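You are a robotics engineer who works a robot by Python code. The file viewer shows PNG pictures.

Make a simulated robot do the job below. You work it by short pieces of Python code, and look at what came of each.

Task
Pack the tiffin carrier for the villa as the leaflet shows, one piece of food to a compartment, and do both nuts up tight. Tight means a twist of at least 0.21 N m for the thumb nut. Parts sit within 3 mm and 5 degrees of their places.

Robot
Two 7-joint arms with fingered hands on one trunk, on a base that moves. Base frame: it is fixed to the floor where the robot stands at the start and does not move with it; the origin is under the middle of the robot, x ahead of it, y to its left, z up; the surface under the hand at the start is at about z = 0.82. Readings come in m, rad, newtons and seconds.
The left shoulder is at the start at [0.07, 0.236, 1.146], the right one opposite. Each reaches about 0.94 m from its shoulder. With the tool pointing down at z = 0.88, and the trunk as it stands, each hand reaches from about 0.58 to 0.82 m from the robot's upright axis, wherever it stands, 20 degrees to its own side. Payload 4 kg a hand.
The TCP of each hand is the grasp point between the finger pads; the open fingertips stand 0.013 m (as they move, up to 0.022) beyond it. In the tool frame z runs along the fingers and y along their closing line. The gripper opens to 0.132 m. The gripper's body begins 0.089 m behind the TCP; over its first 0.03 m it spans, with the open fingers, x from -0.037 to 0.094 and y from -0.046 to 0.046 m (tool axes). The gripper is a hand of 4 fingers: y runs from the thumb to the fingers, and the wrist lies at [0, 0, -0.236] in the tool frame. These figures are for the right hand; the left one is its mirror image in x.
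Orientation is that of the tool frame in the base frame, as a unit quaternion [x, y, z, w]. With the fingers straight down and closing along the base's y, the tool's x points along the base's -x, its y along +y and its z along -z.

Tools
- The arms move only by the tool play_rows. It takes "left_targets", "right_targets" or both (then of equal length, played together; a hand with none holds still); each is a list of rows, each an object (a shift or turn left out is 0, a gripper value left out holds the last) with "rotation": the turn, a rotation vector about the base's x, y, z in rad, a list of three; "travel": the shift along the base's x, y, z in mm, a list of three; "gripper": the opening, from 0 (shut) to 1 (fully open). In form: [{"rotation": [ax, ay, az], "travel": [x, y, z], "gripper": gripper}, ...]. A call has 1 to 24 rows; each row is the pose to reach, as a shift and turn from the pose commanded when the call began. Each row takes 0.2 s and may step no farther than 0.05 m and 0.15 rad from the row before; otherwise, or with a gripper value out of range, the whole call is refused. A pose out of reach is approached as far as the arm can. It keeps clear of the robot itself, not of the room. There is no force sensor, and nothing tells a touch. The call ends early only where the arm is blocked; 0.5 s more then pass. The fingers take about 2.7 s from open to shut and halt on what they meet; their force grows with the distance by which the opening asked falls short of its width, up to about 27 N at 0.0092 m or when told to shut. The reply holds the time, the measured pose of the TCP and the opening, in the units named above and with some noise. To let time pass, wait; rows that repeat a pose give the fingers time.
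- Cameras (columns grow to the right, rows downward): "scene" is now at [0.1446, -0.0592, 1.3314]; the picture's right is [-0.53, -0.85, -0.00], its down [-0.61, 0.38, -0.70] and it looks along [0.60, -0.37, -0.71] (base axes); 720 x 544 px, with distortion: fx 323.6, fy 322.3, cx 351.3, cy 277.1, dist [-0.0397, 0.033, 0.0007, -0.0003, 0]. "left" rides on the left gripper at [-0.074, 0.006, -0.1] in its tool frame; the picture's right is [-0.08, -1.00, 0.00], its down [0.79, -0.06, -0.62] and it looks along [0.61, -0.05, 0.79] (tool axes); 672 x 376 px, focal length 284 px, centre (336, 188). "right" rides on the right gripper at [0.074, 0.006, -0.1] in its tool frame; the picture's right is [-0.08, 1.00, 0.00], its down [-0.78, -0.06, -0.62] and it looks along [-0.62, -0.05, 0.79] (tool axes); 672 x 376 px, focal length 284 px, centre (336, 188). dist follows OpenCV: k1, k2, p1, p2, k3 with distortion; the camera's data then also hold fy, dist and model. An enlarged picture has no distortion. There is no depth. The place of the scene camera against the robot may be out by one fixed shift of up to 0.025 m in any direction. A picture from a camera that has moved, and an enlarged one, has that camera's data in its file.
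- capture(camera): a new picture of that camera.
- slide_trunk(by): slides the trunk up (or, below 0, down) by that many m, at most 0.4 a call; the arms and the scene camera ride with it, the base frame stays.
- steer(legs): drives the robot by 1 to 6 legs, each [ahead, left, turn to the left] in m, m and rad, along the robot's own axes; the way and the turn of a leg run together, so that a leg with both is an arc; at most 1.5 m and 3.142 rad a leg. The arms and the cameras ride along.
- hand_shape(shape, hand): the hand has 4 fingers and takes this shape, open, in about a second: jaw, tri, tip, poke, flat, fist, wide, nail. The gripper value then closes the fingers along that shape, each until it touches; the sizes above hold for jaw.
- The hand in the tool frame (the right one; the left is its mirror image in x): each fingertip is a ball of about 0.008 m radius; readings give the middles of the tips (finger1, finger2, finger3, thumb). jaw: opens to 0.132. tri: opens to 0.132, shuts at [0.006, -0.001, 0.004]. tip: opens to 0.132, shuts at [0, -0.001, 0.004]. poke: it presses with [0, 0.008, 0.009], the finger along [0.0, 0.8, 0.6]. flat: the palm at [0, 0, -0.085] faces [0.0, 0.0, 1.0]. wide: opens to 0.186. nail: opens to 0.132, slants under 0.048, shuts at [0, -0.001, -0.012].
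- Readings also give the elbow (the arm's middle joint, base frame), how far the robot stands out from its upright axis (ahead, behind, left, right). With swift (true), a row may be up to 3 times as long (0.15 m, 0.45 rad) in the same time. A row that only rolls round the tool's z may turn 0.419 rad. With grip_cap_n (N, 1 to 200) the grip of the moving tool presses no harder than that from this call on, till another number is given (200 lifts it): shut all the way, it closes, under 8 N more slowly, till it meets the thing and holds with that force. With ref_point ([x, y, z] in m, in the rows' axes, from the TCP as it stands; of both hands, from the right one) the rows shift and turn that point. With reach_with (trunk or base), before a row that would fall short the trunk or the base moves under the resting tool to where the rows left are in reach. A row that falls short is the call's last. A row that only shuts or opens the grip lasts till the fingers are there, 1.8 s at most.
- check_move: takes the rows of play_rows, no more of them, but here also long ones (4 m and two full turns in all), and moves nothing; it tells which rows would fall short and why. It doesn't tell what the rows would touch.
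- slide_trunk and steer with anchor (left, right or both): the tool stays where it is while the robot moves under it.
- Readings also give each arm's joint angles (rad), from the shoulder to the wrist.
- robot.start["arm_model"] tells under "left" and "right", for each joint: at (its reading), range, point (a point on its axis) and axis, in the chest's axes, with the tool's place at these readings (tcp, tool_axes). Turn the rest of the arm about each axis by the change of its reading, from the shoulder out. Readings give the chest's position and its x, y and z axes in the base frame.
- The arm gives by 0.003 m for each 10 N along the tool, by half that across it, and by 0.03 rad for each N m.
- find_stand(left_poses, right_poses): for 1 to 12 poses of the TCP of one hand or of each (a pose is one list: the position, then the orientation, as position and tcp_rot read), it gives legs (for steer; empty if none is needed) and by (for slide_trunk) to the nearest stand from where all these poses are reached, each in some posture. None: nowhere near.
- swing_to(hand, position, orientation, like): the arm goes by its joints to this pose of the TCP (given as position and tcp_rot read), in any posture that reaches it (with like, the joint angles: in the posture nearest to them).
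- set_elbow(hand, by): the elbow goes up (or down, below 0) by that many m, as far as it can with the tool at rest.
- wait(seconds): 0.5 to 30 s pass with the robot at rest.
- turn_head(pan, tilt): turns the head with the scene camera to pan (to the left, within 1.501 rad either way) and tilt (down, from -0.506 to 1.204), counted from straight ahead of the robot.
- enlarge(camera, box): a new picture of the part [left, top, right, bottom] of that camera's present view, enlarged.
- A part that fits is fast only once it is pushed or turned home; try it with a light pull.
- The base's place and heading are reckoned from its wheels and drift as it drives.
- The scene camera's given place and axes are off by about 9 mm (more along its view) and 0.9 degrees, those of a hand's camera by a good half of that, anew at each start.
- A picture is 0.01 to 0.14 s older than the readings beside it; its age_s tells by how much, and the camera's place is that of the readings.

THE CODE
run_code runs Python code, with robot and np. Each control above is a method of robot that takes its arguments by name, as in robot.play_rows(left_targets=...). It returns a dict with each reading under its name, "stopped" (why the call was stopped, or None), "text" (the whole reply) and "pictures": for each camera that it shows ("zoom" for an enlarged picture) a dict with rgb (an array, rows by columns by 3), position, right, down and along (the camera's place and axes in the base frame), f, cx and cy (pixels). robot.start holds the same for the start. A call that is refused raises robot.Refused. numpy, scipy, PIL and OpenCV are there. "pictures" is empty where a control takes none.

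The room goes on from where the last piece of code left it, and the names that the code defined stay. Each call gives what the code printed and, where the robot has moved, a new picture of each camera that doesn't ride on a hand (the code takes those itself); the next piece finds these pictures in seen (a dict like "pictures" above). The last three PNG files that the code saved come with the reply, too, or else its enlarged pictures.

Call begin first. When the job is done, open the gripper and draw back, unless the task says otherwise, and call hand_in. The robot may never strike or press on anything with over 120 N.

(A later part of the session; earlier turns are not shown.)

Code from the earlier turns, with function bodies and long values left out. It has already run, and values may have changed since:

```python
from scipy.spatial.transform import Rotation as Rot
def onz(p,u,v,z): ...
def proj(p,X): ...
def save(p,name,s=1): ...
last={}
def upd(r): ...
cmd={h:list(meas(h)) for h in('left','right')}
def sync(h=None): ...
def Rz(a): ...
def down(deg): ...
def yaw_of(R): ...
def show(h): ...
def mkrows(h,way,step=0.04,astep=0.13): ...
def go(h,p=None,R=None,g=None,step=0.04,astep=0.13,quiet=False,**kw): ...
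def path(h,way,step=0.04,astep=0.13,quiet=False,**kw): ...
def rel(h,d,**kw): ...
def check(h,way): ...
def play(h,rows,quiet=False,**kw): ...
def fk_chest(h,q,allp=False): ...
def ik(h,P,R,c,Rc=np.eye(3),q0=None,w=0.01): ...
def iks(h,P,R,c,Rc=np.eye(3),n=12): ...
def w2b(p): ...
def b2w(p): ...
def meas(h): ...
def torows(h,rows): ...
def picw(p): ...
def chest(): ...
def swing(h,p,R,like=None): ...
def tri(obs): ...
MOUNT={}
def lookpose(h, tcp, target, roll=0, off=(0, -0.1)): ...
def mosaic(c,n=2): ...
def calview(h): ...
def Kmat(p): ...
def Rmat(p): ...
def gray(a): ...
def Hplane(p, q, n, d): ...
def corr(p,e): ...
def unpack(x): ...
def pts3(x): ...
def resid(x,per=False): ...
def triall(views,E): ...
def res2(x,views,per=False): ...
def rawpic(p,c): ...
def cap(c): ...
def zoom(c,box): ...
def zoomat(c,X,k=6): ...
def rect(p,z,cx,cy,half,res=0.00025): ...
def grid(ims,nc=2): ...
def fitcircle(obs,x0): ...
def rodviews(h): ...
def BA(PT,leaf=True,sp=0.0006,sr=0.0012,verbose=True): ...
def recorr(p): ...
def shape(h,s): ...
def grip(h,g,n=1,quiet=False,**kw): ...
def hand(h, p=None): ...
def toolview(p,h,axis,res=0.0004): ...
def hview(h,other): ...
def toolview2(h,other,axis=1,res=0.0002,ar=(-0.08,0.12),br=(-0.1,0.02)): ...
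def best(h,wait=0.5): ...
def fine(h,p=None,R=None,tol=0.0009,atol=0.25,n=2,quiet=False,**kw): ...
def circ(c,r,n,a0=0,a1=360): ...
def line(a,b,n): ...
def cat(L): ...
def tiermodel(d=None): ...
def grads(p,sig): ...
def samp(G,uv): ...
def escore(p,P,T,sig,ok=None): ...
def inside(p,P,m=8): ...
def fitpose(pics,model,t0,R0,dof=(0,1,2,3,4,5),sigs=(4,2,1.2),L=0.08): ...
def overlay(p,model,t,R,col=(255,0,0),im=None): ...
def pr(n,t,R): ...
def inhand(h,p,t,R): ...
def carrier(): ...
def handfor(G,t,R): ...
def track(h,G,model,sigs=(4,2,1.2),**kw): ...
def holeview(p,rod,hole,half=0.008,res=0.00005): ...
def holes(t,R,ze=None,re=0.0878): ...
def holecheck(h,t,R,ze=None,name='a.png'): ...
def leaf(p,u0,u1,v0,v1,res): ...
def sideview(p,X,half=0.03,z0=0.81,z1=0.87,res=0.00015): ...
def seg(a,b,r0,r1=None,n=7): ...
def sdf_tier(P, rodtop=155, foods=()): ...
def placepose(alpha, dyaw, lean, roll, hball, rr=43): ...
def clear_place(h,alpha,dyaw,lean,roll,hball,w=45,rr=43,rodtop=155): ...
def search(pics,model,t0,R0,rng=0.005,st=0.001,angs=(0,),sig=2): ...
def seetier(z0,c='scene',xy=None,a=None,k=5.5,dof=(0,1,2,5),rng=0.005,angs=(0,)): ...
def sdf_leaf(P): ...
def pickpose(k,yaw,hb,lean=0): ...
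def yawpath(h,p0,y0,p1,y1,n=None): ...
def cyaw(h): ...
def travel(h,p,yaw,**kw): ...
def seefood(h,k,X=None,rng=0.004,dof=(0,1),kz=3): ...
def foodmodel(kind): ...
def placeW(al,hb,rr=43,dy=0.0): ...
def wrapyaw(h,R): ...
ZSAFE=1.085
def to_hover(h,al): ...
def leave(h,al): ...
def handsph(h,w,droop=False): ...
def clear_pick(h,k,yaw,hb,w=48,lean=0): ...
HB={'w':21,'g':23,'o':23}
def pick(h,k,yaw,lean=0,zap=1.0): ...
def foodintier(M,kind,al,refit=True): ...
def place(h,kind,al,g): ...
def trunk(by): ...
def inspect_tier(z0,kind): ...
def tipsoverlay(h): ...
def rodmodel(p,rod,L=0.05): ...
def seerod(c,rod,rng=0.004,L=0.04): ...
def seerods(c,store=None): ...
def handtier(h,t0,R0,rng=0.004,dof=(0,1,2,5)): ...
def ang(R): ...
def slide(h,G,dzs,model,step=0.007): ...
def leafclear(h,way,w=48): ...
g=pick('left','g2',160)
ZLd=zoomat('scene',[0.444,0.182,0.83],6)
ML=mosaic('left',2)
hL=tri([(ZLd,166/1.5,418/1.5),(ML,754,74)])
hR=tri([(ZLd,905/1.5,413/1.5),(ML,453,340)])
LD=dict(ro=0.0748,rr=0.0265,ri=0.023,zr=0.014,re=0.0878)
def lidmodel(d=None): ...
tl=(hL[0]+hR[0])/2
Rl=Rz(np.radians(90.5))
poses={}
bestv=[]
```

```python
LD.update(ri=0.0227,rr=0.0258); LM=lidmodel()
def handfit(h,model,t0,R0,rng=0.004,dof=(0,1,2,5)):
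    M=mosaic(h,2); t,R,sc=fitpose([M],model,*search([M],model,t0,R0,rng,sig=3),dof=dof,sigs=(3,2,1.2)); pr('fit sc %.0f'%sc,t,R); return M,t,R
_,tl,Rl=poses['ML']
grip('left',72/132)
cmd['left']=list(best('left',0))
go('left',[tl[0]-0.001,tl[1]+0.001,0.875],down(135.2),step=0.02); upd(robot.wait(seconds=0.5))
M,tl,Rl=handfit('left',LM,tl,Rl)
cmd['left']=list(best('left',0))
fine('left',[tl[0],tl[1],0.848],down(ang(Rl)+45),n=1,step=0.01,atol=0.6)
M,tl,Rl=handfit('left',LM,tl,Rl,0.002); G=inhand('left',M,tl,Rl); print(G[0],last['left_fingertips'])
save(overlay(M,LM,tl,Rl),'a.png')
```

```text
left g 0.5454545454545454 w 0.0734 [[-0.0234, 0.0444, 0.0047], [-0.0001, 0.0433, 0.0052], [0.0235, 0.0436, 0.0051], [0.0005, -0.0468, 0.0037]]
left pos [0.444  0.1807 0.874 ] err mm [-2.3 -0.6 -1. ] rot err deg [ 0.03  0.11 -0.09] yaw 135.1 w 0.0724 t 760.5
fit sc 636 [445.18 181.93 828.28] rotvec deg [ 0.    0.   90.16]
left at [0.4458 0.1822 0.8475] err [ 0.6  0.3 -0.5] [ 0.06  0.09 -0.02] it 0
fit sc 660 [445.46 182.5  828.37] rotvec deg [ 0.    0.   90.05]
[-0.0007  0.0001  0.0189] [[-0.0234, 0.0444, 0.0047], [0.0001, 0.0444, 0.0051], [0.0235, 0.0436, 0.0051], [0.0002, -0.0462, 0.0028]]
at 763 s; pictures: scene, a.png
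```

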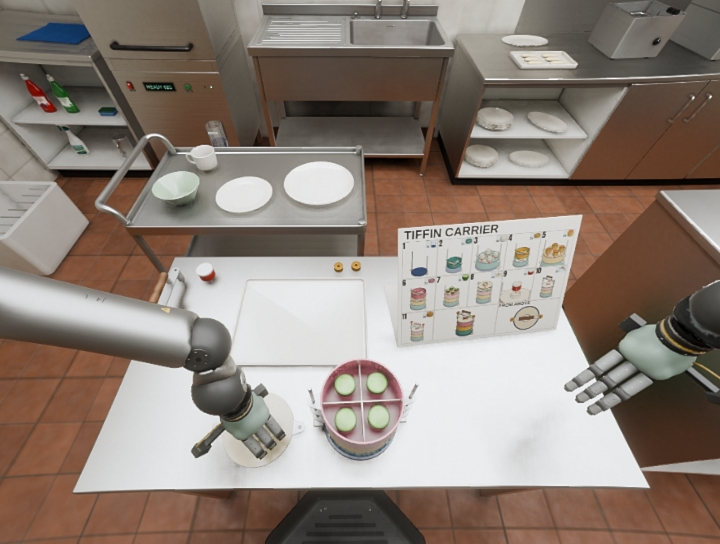

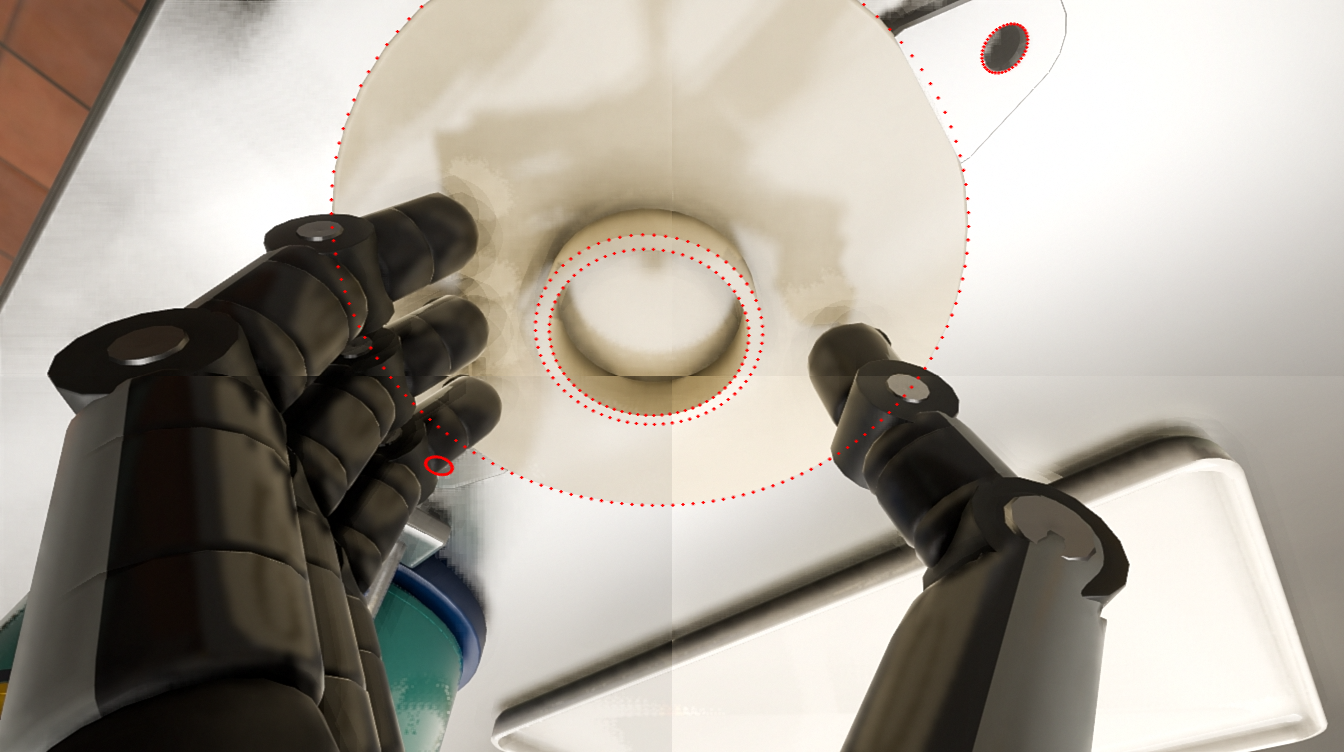

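```python
rel('left',cmd['left'][1].apply([-0.0007,0,0.004]),step=0.002,quiet=True)
G=(G[0]-[-0.0007,0,0.004],G[1])
grip('left',0.25,n=3,grip_cap_n=10)
G,M,t,R=track('left',G,LM,sigs=(5,3,1.5))
rel('left',[0,0,0.025],step=0.006,quiet=True); upd(robot.wait(seconds=0.5))
G,M,t,R=track('left',G,LM); print(G[0],last['left_fingertips'])
save(overlay(M,LM,t,R),'a.png')
```

```text
left g 0.25 w 0.0412 [[-0.0227, 0.0257, 0.0051], [-0.0002, 0.0331, 0.0052], [0.0226, 0.0243, 0.0043], [-0.0001, -0.0304, 0.0027]]
  part [443.78 180.04 828.17] rotvec deg [-0.11 -0.01 90.13]
  slip mm [-0.21  1.67  0.01] deg [ 0.15 -0.15 -0.06] score 719 w 0.0412
  part [443.73 180.94 853.88] rotvec deg [ 0.02 -0.43 90.18]
  slip mm [-0.02 -0.27  0.17] deg [ 0.21 -0.01 -0.07] score 685 w 0.0412
[-0.0002  0.0015  0.0151] [[-0.0231, 0.025, 0.0044], [0.0001, 0.0323, 0.0065], [0.0232, 0.0249, 0.0036], [-0.0001, -0.0304, 0.0027]]
at 767 s; pictures: scene, a.png
```

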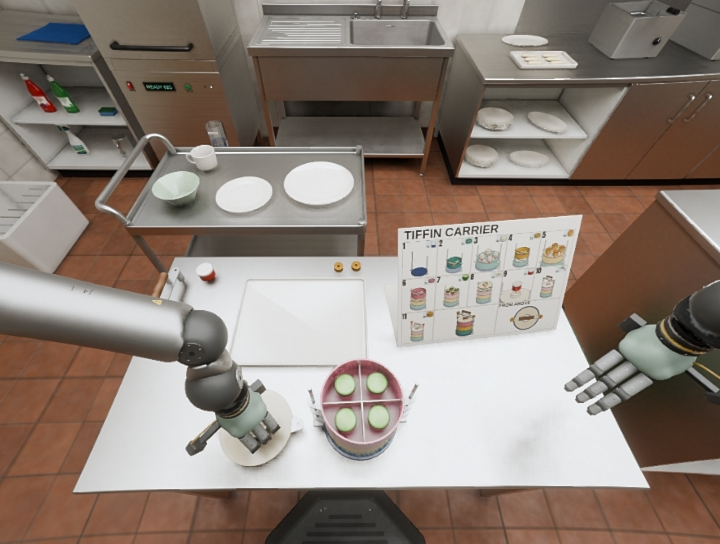

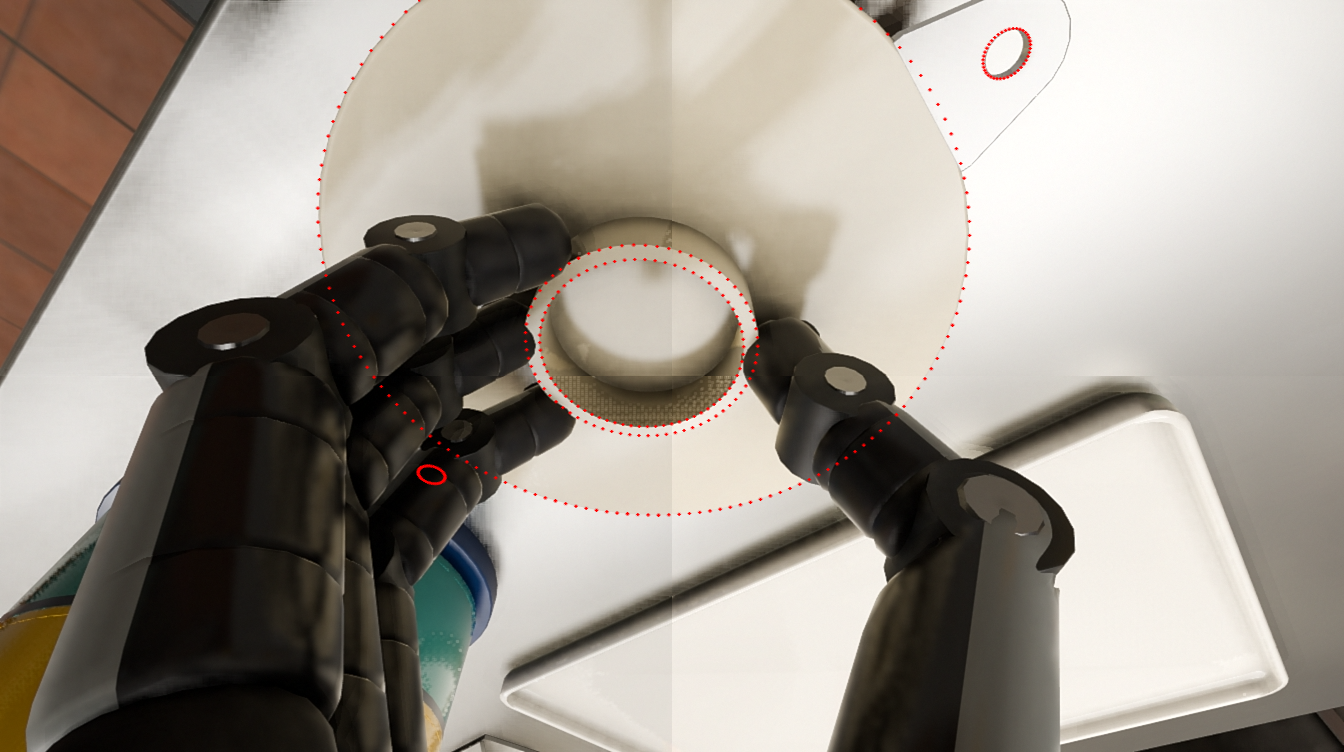

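```python
RODL=np.array([0.4588,0.0536,1.0408]); RODR=np.array([0.4654,-0.1219,1.0408]); CC,CA=carrier()
Rt=Rz(np.radians(CA)); p,R=handfor(G,[CC[0],CC[1],1.07],Rt)
w=[([0.47,0.22,0.9],None),([0.53,0.22,1.0],None),([0.54,0.2,1.09],R),([0.5,0.03,1.09],R),(p,R)]
tt=check('left',w); assert 'every row' in tt,tt
path('left',w,step=0.03); upd(robot.wait(seconds=0.5))
G,M,t,R=track('left',G,LM)
fine('left',*handfor(G,[CC[0],CC[1],1.049],Rt),step=0.008,n=1)
G,M,t,R=track('left',G,LM); holecheck('left',t,R,ze=0)
```

```text
left pos [ 0.4635 -0.0346  1.0858] err mm [ 0.1 -1.5  0.7] rot err deg [0.13 0.03 0.19] yaw 137.3 w 0.0411 t 771.3
  part [ 463.25  -35.18 1070.35] rotvec deg [ 0.13  0.09 92.35]
  slip mm [ 0.11 -0.11  0.12] deg [ 0.06 -0.2   0.  ] score 695 w 0.0411
left at [ 0.463  -0.0316  1.0655] err [-0.2  1.5  1.2] [-0.33  0.22 -0.24] it 1
  part [ 461.95  -32.63 1049.91] rotvec deg [-0.18  0.45 91.93]
  slip mm [-0.  0. -0.] deg [-0.    0.06  0.02] score 694 w 0.0412
  holeL-rod [0.2 1.5 8.5] holeR-rod [-0.5  1.5  9.7]
at 775 s; pictures: scene, a.png
```

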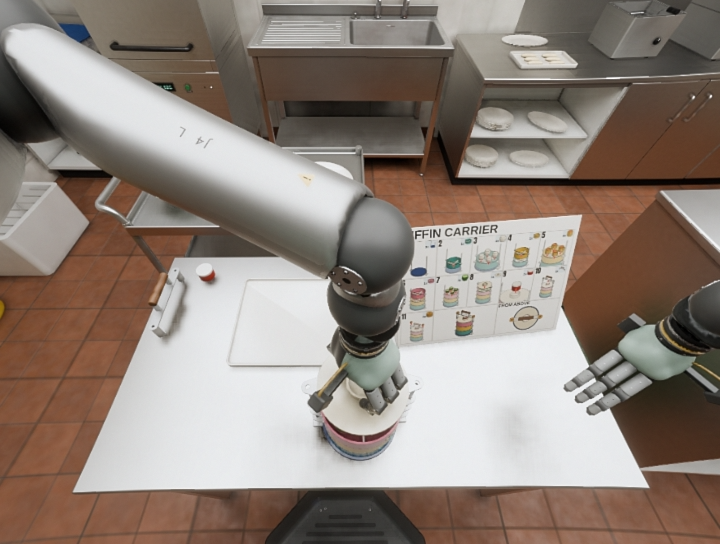

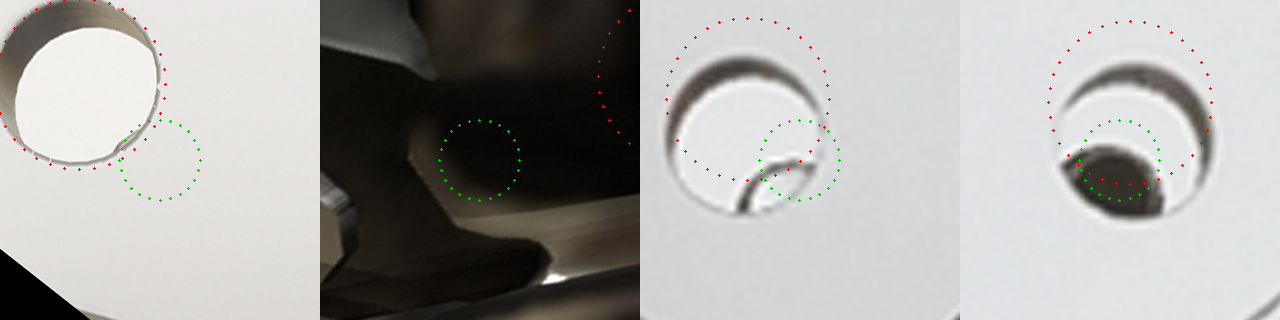

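```python
go('left',cmd['left'][0]+[0.0001,-0.0012,-0.0065],Rz(np.radians(0.28))*cmd['left'][1],step=0.002,quiet=True); upd(robot.wait(seconds=0.5))
G,M,t,R=track('left',G,LM); holecheck('left',t,R,ze=0)
```

```text
part [ 460.75  -35.33 1043.18] rotvec deg [-0.96  0.11 92.12]
  slip mm [ 0.09 -0.06  0.02] deg [-0.01  0.5   0.08] score 744 w 0.0409
  holeL-rod [-1.3 -1.2  1.3] holeR-rod [-1.4 -1.2  3.4]
at 776 s; pictures: scene, a.png
```

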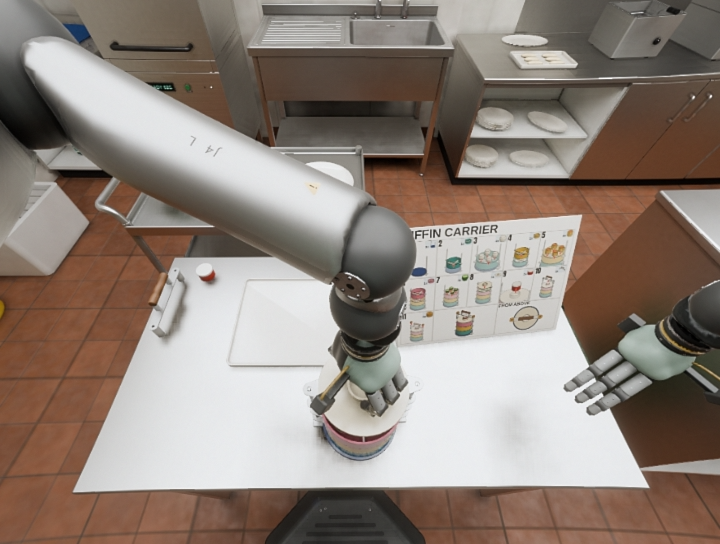

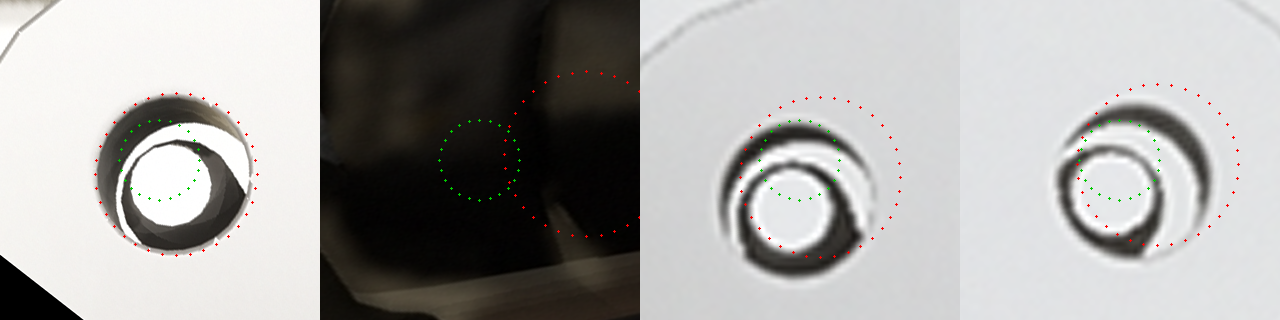

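```python
rel('left',[0.0002,0.0005,0],quiet=True)
G,M,t,R=slide('left',G,[0.008,0.025,0.018,0.004,0.0025,0.0015],LM)
save(overlay(M,LM,t,R),'a.png',0.75); save(zoomat('scene',[CC[0]-0.05,CC[1],0.95],5),'b.png',1.3)
```

```text
part [ 462.81  -33.69 1033.96] rotvec deg [-0.88  0.2  92.01]
  slip mm [-0.02 -0.02 -0.03] deg [ 0.02 -0.04  0.04] score 688 w 0.0409
  part [ 461.52  -33.87 1008.34] rotvec deg [-0.24  0.21 92.18]
  slip mm [-0.06 -0.    0.09] deg [ 0.07 -0.49 -0.14] score 675 w 0.0406
  part [462.69 -34.66 991.95] rotvec deg [-0.34  0.12 92.06]
  slip mm [-0.01  0.04  0.01] deg [-0.    0.08  0.22] score 686 w 0.0406
  part [462.01 -34.91 987.53] rotvec deg [-0.39  0.18 92.14]
  slip mm [-0.01 -0.01 -0.01] deg [-0.02 -0.   -0.02] score 676 w 0.0406
  part [460.88 -34.41 984.91] rotvec deg [-0.4   0.09 92.09]
  slip mm [-0.   -0.03 -0.01] deg [ 0.01  0.03 -0.02] score 691 w 0.0406
  part [461.29 -35.1  984.31] rotvec deg [ 0.01  0.01 92.03]
  slip mm [-0.08 -0.02 -0.12] deg [ 0.2  -0.35  0.01] score 690 w 0.0406
at 785 s; pictures: scene, a.png, b.png
```

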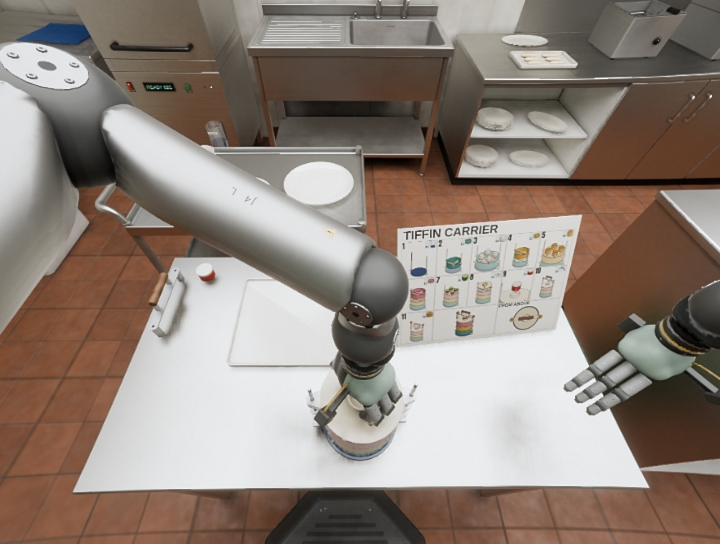

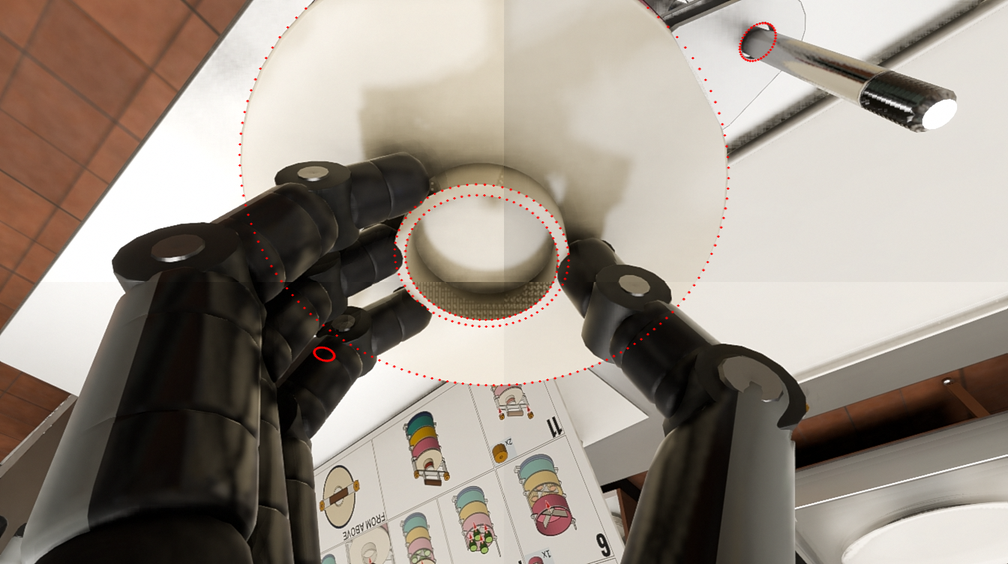

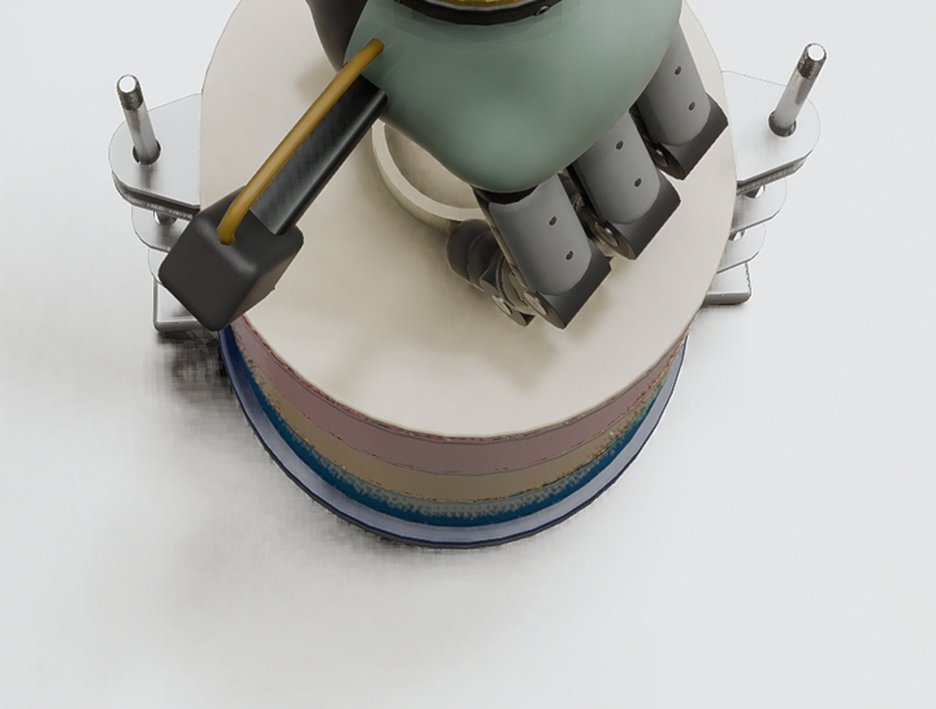

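```python
grip('left',66/132,n=2)
rel('left',[0,0,0.03],step=0.008,quiet=True); upd(robot.wait(seconds=0.5))
M,tlid,Rlid=handfit('left',LM,np.array([CC[0],CC[1],0.984]),Rz(np.radians(CA)),0.003)
go('left',[CC[0],CC[1],1.09],step=0.03,quiet=True)
travel('left',[0.56,0.15,1.09],137,quiet=True)
travel('left',[0.72,0.33,1.0],215); upd(robot.wait(seconds=0.5))
MJ=mosaic('left',2); save(MJ,'a.png')
ZJ=zoomat('scene',[0.8,0.45,0.85],5); save(ZJ,'b.png',1.5)
```

```text
left g 0.5 w 0.0656 [[-0.0226, 0.041, 0.0047], [0.0005, 0.0402, 0.0044], [0.0228, 0.0402, 0.0047], [0.0002, -0.0426, 0.003]]
fit sc 648 [461.86 -33.66 985.78] rotvec deg [ 0.    0.   92.07]
left pos [0.718  0.3322 0.9979] err mm [-2.   2.2 -2.1] rot err deg [-0.11 -0.31 -0.3 ] yaw -145.3 w 0.0656 t 793.9
at 794 s; pictures: scene, a.png, b.png
```

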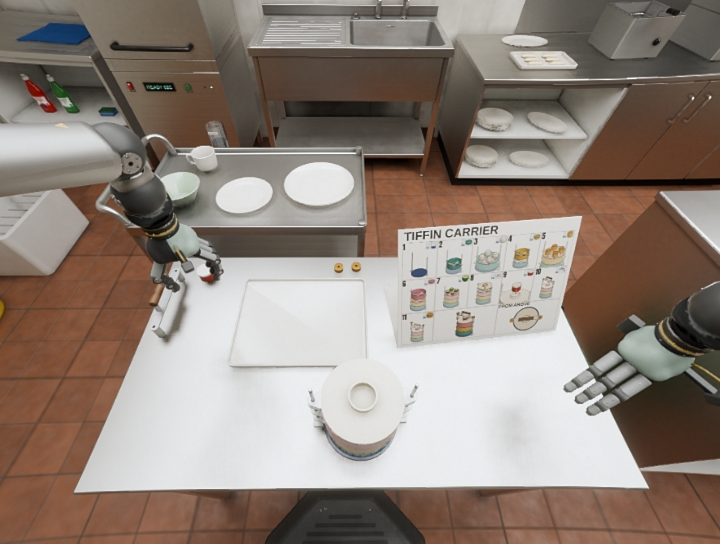

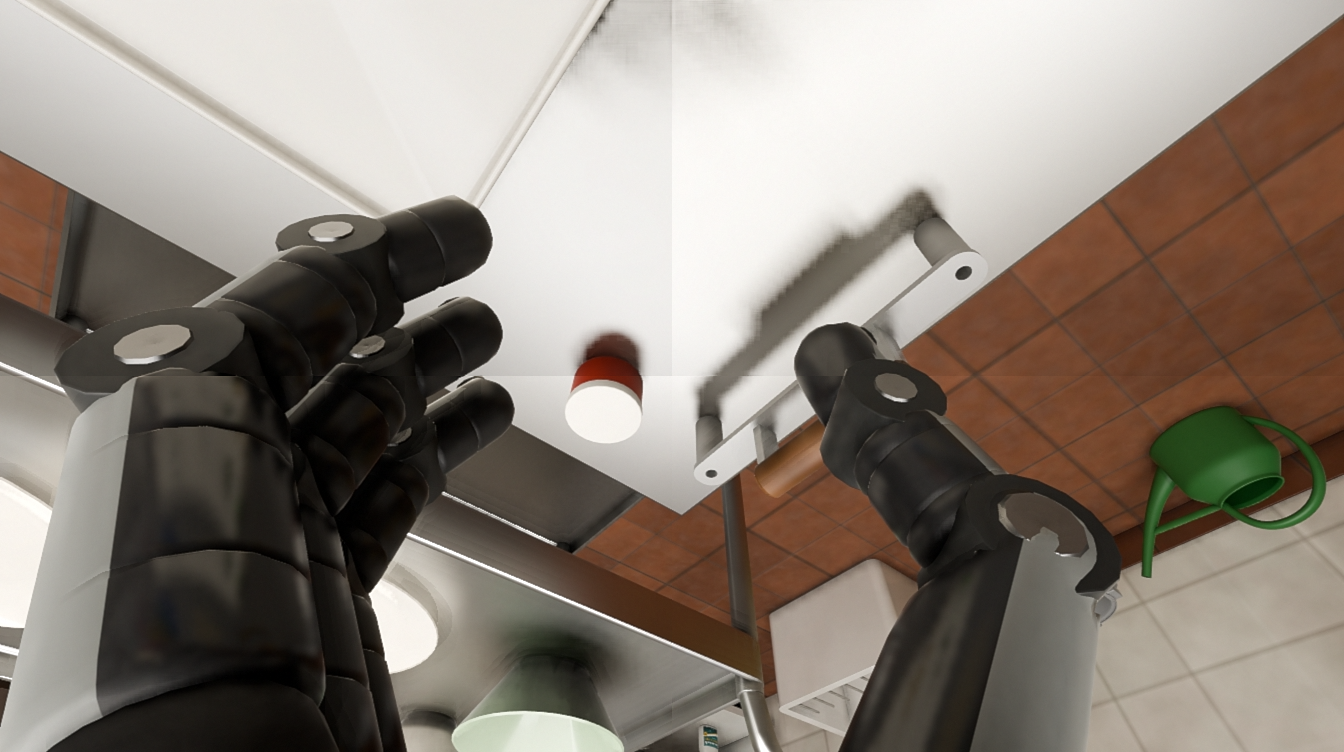

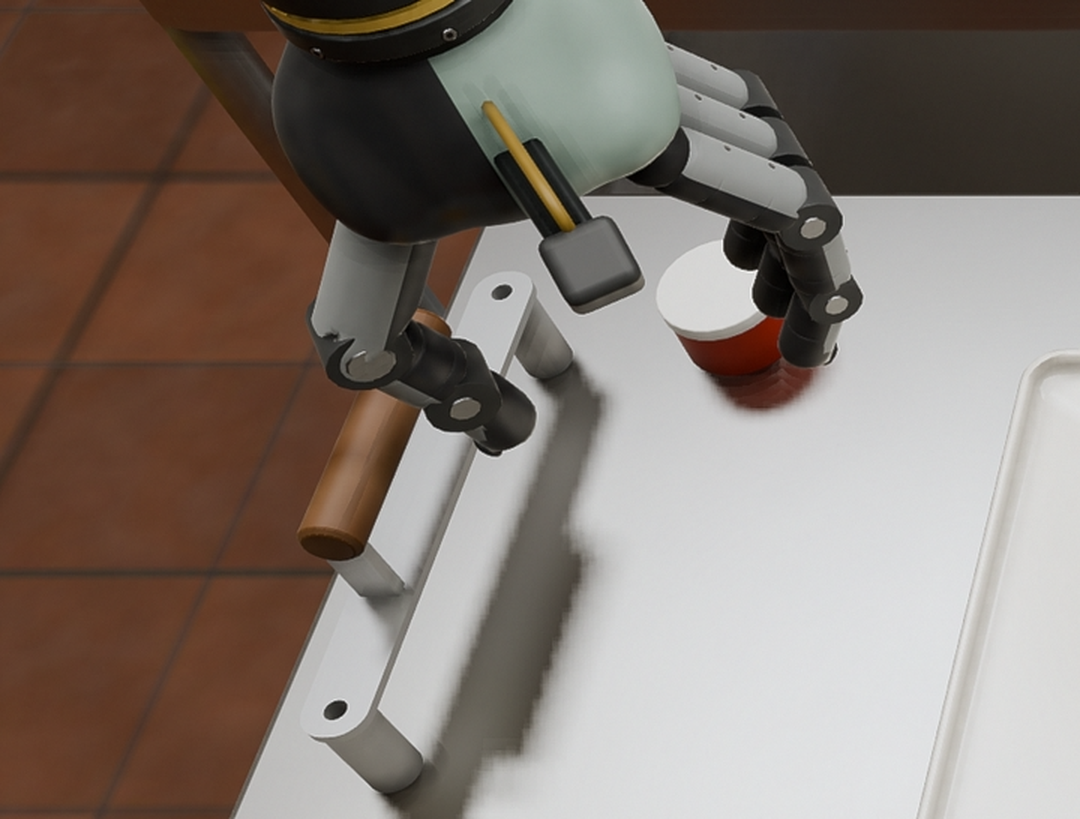

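```python
grip('left',1.0,quiet=True)
tcp=np.array([0.63,0.33,0.93]); R_=lookpose('left',tcp,np.array([0.8,0.45,0.86]),0,off=(0,-0.25)); print(R_.as_matrix().T, tcp+R_.apply(MOUNT['left'][0]))
c,Rc=chest(); print(ik('left',tcp,R_,c,Rc,w=0.03))
w=[(tcp+[0.02,0,0.05],R_),(tcp,R_)]; tt=check('left',w); print(tt)
if 'every row' in tt:
    path('left',w); upd(robot.wait(seconds=0.5)); MK=mosaic('left',2); save(np.rot90(MK['rgb'],2).copy(),'a.png')
    print(tri([(MJ,963,273),(ZJ,336/1.5,710/1.5)]),tri([(MJ,711,474),(ZJ,502/1.5,292/1.5)]))
```

```text
[[ 0.6881 -0.0174  0.7254]
 [ 0.3946 -0.83   -0.3943]
 [ 0.6089  0.5575 -0.5642]] [0.5206 0.2706 0.9304]
(array([ 0.7405,  0.8779, -1.4874,  1.9291, -0.5792, -1.6547,  0.5231]), np.float64(0.00032507285559844494), np.float64(0.35243831983719387))
left hand would fall short: row 1, 2 (row 1: joint 3, 5 at its end (1 is at the shoulder); short by 0.004 m and 0.052 rad; another posture of the arm reaches the last pose; with reach_with the robot looks for a place from which the rows are in reach)
left fingertips at the last pose, as now bent (base frame): [[0.688, -0.163, 0.882], [0.703, -0.168, 0.899], [0.718, -0.173, 0.916], [0.679, -0.033, 0.959]]
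at 796 s; pictures: scene
```

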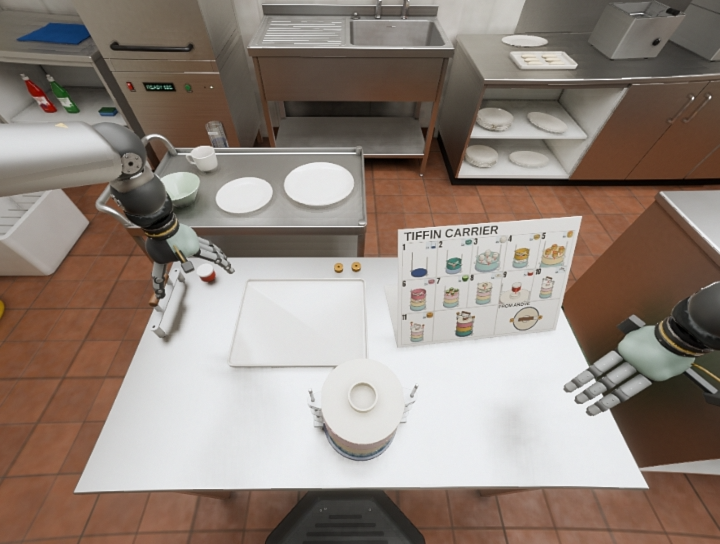

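```python
for tcp,tilt,yaw in(([0.62,0.42,0.9],40,180),([0.62,0.42,0.9],30,180),([0.64,0.38,0.9],25,190)):
    tcp=np.array(tcp); R_=down(yaw)*Rot.from_rotvec([0,np.radians(tilt),0])
    if R_.apply([0,0,1])[0]<0: R_=down(yaw)*Rot.from_rotvec([0,-np.radians(tilt),0])
    w=[([0.65,0.38,0.98],down(180)),(tcp+[0,0,0.04],R_),(tcp,R_)]; tt=check('left',w); print(tt[:150])
    if 'every row' in tt: break
if 'every row' in tt:
    path('left',w); upd(robot.wait(seconds=0.5)); MK=mosaic('left',2); save(MK,'a.png'); print(MK['position'])
    print(tri([(MJ,963,273),(ZJ,336/1.5,710/1.5)]),tri([(MJ,711,474),(ZJ,502/1.5,292/1.5)]))
```

```text
every row is in reach
left fingertips at the last pose, as now bent (base frame): [[0.668, -0.081, 0.883], [0.685, -0.086, 0.897], [0.702, -0.09, 0.91
left pos [0.6193 0.4232 0.8986] err mm [-0.7  3.2 -1.4] rot err deg [ 0.23 -0.13 -0.24] yaw 179.8 w 0.132 t 799.5
[0.496  0.4226 0.927 ]
(array([0.6707, 0.4753, 0.8568]), array([0.7263, 0.7263])) (array([0.8715, 0.4969, 0.8301]), array([1.3239, 1.3239]))
at 800 s; pictures: scene, a.png
```

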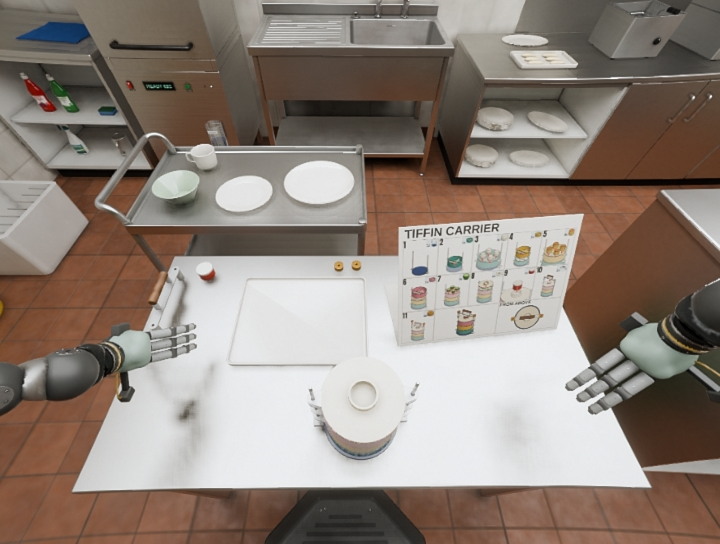

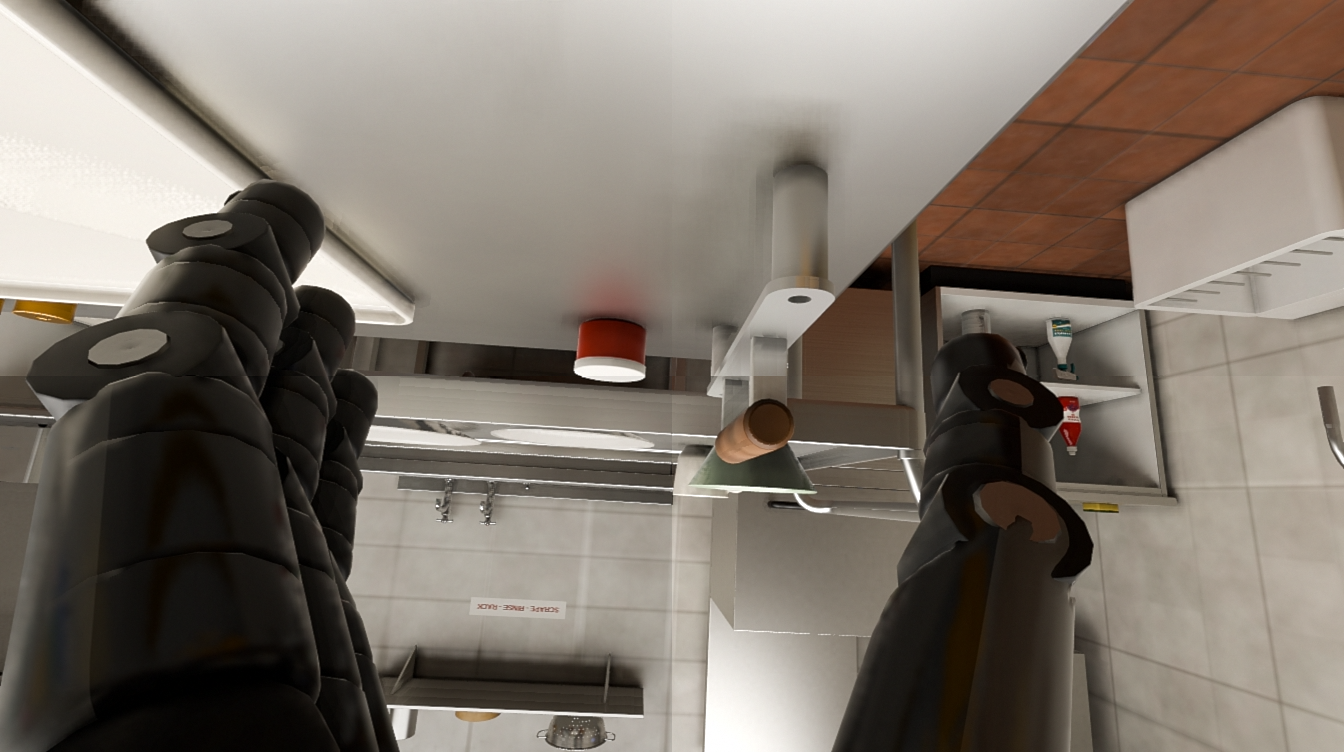

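```python
H1=tri([(MJ,963,273),(ZJ,336/1.5,710/1.5),(MK,799,299)]); print('hole near',H1)
H2=(onz(MJ,711,474,H1[0][2])+onz(ZJ,502/1.5,292/1.5,H1[0][2]))/2; print('hole far',H2,np.linalg.norm(H2-H1[0]))
WE=tri([(MK,770,423),(ZJ,330/1.5,543/1.5)]); print('wood end',WE)
JT=tri([(MK,610,373),(MJ,603,414)]); print('jar top',JT)
a=sideview(zoomat('left',JT[0]-[0,0,0.015],6),JT[0],half=0.03,z0=0.81,z1=0.87)
b=sideview(zoomat('left',H1[0]-[0,0,0.015],3),H1[0],half=0.03,z0=0.81,z1=0.87)
c_=sideview(zoomat('left',WE[0]-[0,0,0.015],3),WE[0],half=0.03,z0=0.85,z1=0.91)
save(grid([a,b,c_],3),'a.png')
path('left',[(cmd['left'][0]+[0,-0.02,0.06],None),([0.68,0.36,1.0],down(180))])
```

```text
hole near (array([0.6695, 0.4713, 0.8615]), array([0.9589, 1.8433, 1.1293]))
hole far [0.8466 0.4741 0.8615] 0.177132636924229
wood end (array([0.7109, 0.4717, 0.8975]), array([1.1275, 1.1275]))
jar top (array([0.8592, 0.398 , 0.8502]), array([0.1235, 0.1235]))
left pos [0.6774 0.3623 1.0019] err mm [-2.6  2.3  1.9] rot err deg [-0.31 -0.27  0.07] yaw -179.9 w 0.132 t 802.2
at 802 s; pictures: scene, a.png
```

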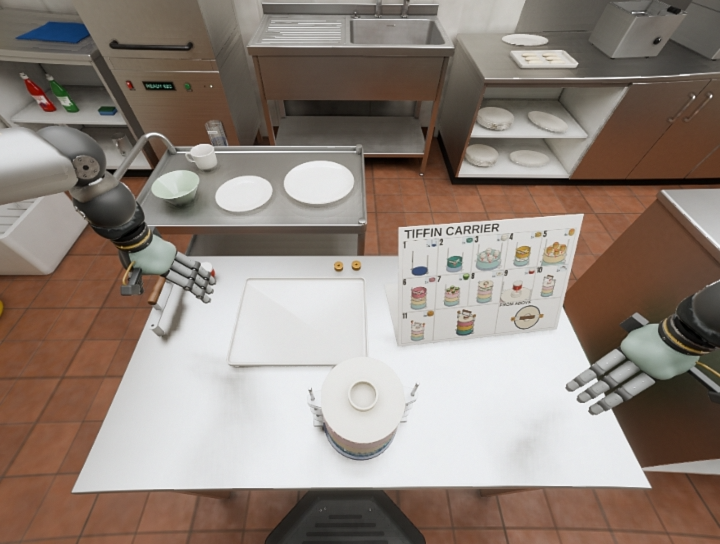

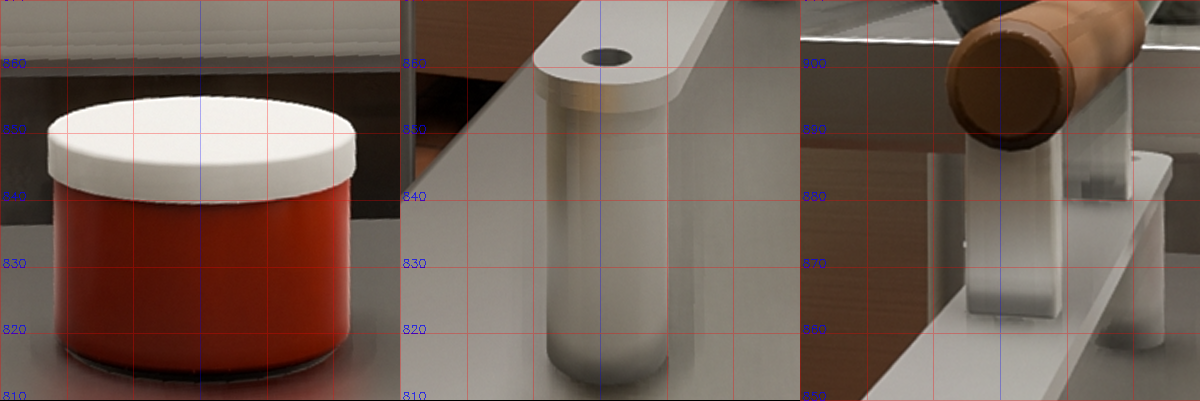

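```python
def drive(legs,**kw):
    r=upd(robot.steer(legs=legs,**kw)); print('drive',r['stopped'],last['robot x, y, heading'],[l for l in r['text'].split('\n') if 'short' in l or 'bump' in l]); upd(robot.wait(seconds=0.6))
    for h in('left','right'): cmd[h]=list(best(h,0))
    print('  chest',chest()[0],'left',cmd['left'][0],'right',cmd['right'][0])
travel('left',[0.68,0.38,1.0],90,quiet=True); grip('left',66/132,quiet=True)
drive([[0.07,0,0]]); trunk(-0.08)
JM=cat([circ([0,0,0],0.023,80)])
tj=np.array([0.859,0.398,0.850])
w=[([0.82,0.39,0.96],down(90)),(tj+[0,0,0.045],down(90))]; tt=check('left',w+[(tj,None)]); assert 'every row' in tt,tt
path('left',w,step=0.03); upd(robot.wait(seconds=0.5))
M,tj,_=handfit('left',JM,tj,Rot.identity(),0.006,dof=(0,1,2)); save(overlay(M,JM,tj,_),'a.png')
```

```text
drive None [0.1771, -0.3059, -0.269] []
  chest [0.1972 0.0016 1.4013] left [0.7506 0.3811 1.0011] right [ 0.5723 -0.5005  0.9808]
trunk None [0.1967 0.0028 1.3245] []
   left [-1.4 -0.7  0.7]
   right [-1.7  0.3  0.9]
left pos [0.8597 0.4011 0.895 ] err mm [0.7 3.1 0. ] rot err deg [0.39 0.13 0.03] yaw 90.0 w 0.0662 t 820.4
fit sc 207 [857.95 397.95 848.57] rotvec deg [0. 0. 0.]
at 821 s; pictures: scene, a.png
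```

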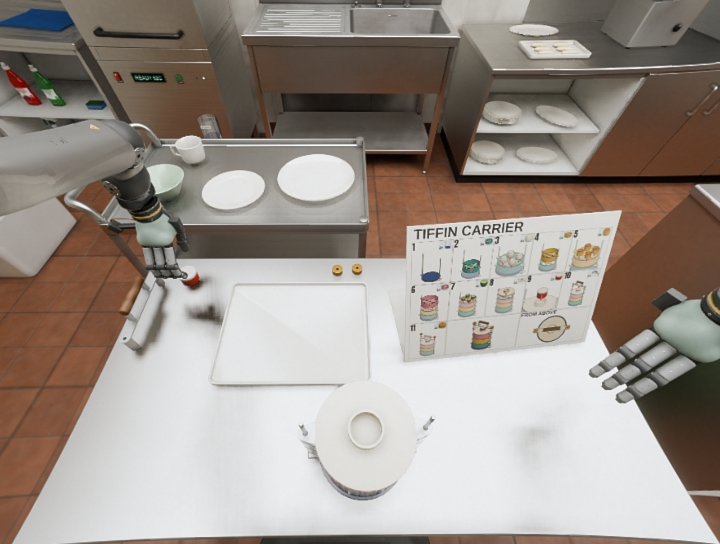

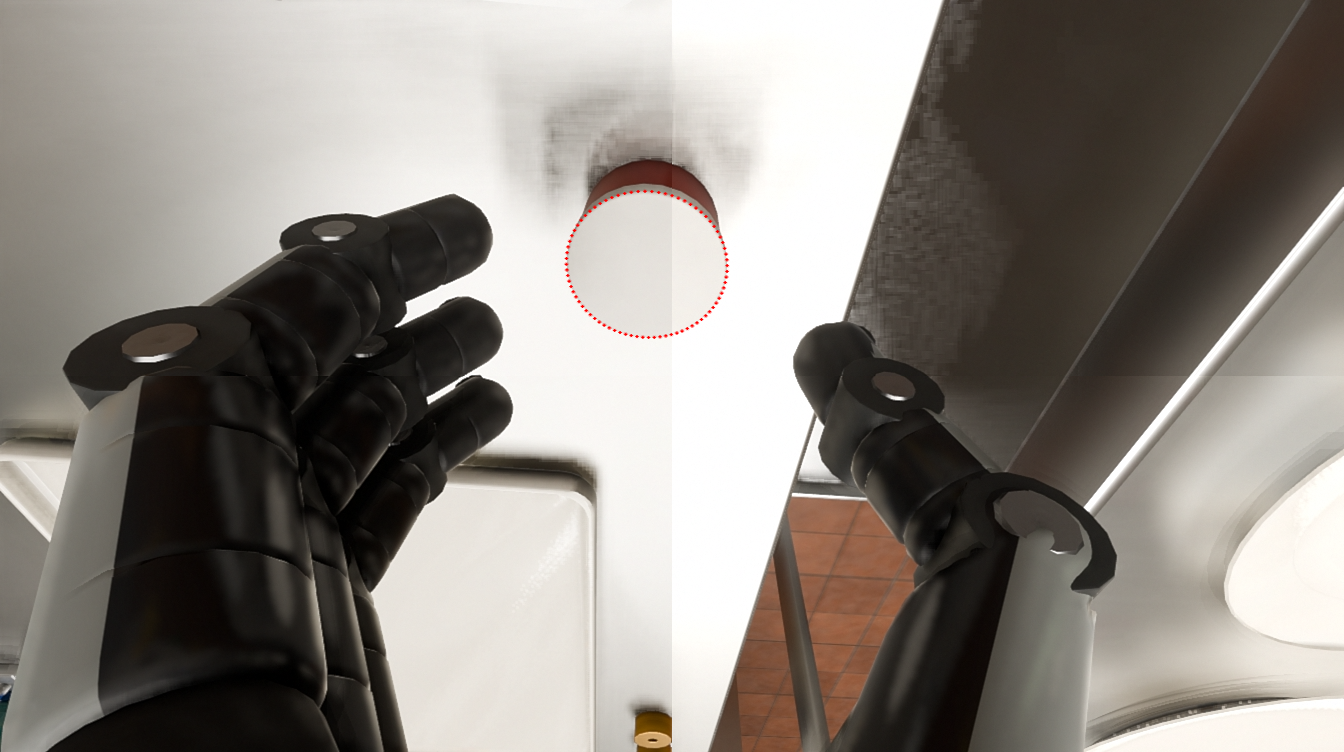

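```python
cmd['left']=list(best('left',0)); Rj=down(90)
fine('left',np.array([tj[0],tj[1],0.8495])-Rj.apply([0,0.001,0]),Rj,n=1,step=0.012,atol=0.6)
M,tj,_=handfit('left',JM,np.array([tj[0],tj[1],0.8495]),Rot.identity(),0.002,dof=(0,1,2)); G=inhand('left',M,tj,Rot.identity()); print(G[0])
rel('left',cmd['left'][1].apply([G[0][0],0,G[0][2]]),quiet=True); G=(np.array([0,0.001,0]),G[1])
grip('left',0.2,n=3,grip_cap_n=6)
G,M,t,R=track('left',G,JM,sigs=(4,2,1.2),dof=(0,1,2))
rel('left',[0,0,0.03],step=0.006,quiet=True); upd(robot.wait(seconds=0.5))
G,M,t,R=track('left',G,JM,dof=(0,1,2)); print(G[0],last['left_fingertips'])
save(overlay(M,JM,t,R),'a.png')
```

```text
left at [0.8584 0.3975 0.8498] err [-0.6 -0.4  0.3] [-0.16 -0.08  0.05] it 0
fit sc 235 [857.3  397.37 850.21] rotvec deg [0. 0. 0.]
[-0.0002  0.0015 -0.0006]
left g 0.2 w 0.0368 [[-0.0226, 0.0234, 0.0048], [0.0004, 0.0301, 0.0061], [0.023, 0.0222, 0.0049], [0.0001, -0.029, 0.0031]]
  part [857.29 395.78 850.42] rotvec deg [-0.01 -0.11 -0.  ]
  slip mm [-0.44  0.8  -0.66] deg [ 0. -0. -0.] score 282 w 0.0368
  part [855.41 396.93 880.72] rotvec deg [-0.   -0.16  0.05]
  slip mm [ 0.23 -0.12  0.5 ] deg [ 0.  0. -0.] score 278 w 0.0368
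[-0.0002  0.0017 -0.0002] [[-0.0226, 0.0234, 0.0048], [0.0004, 0.0301, 0.0061], [0.023, 0.0222, 0.0049], [0.0001, -0.029, 0.0031]]
at 827 s; pictures: scene, a.png
```

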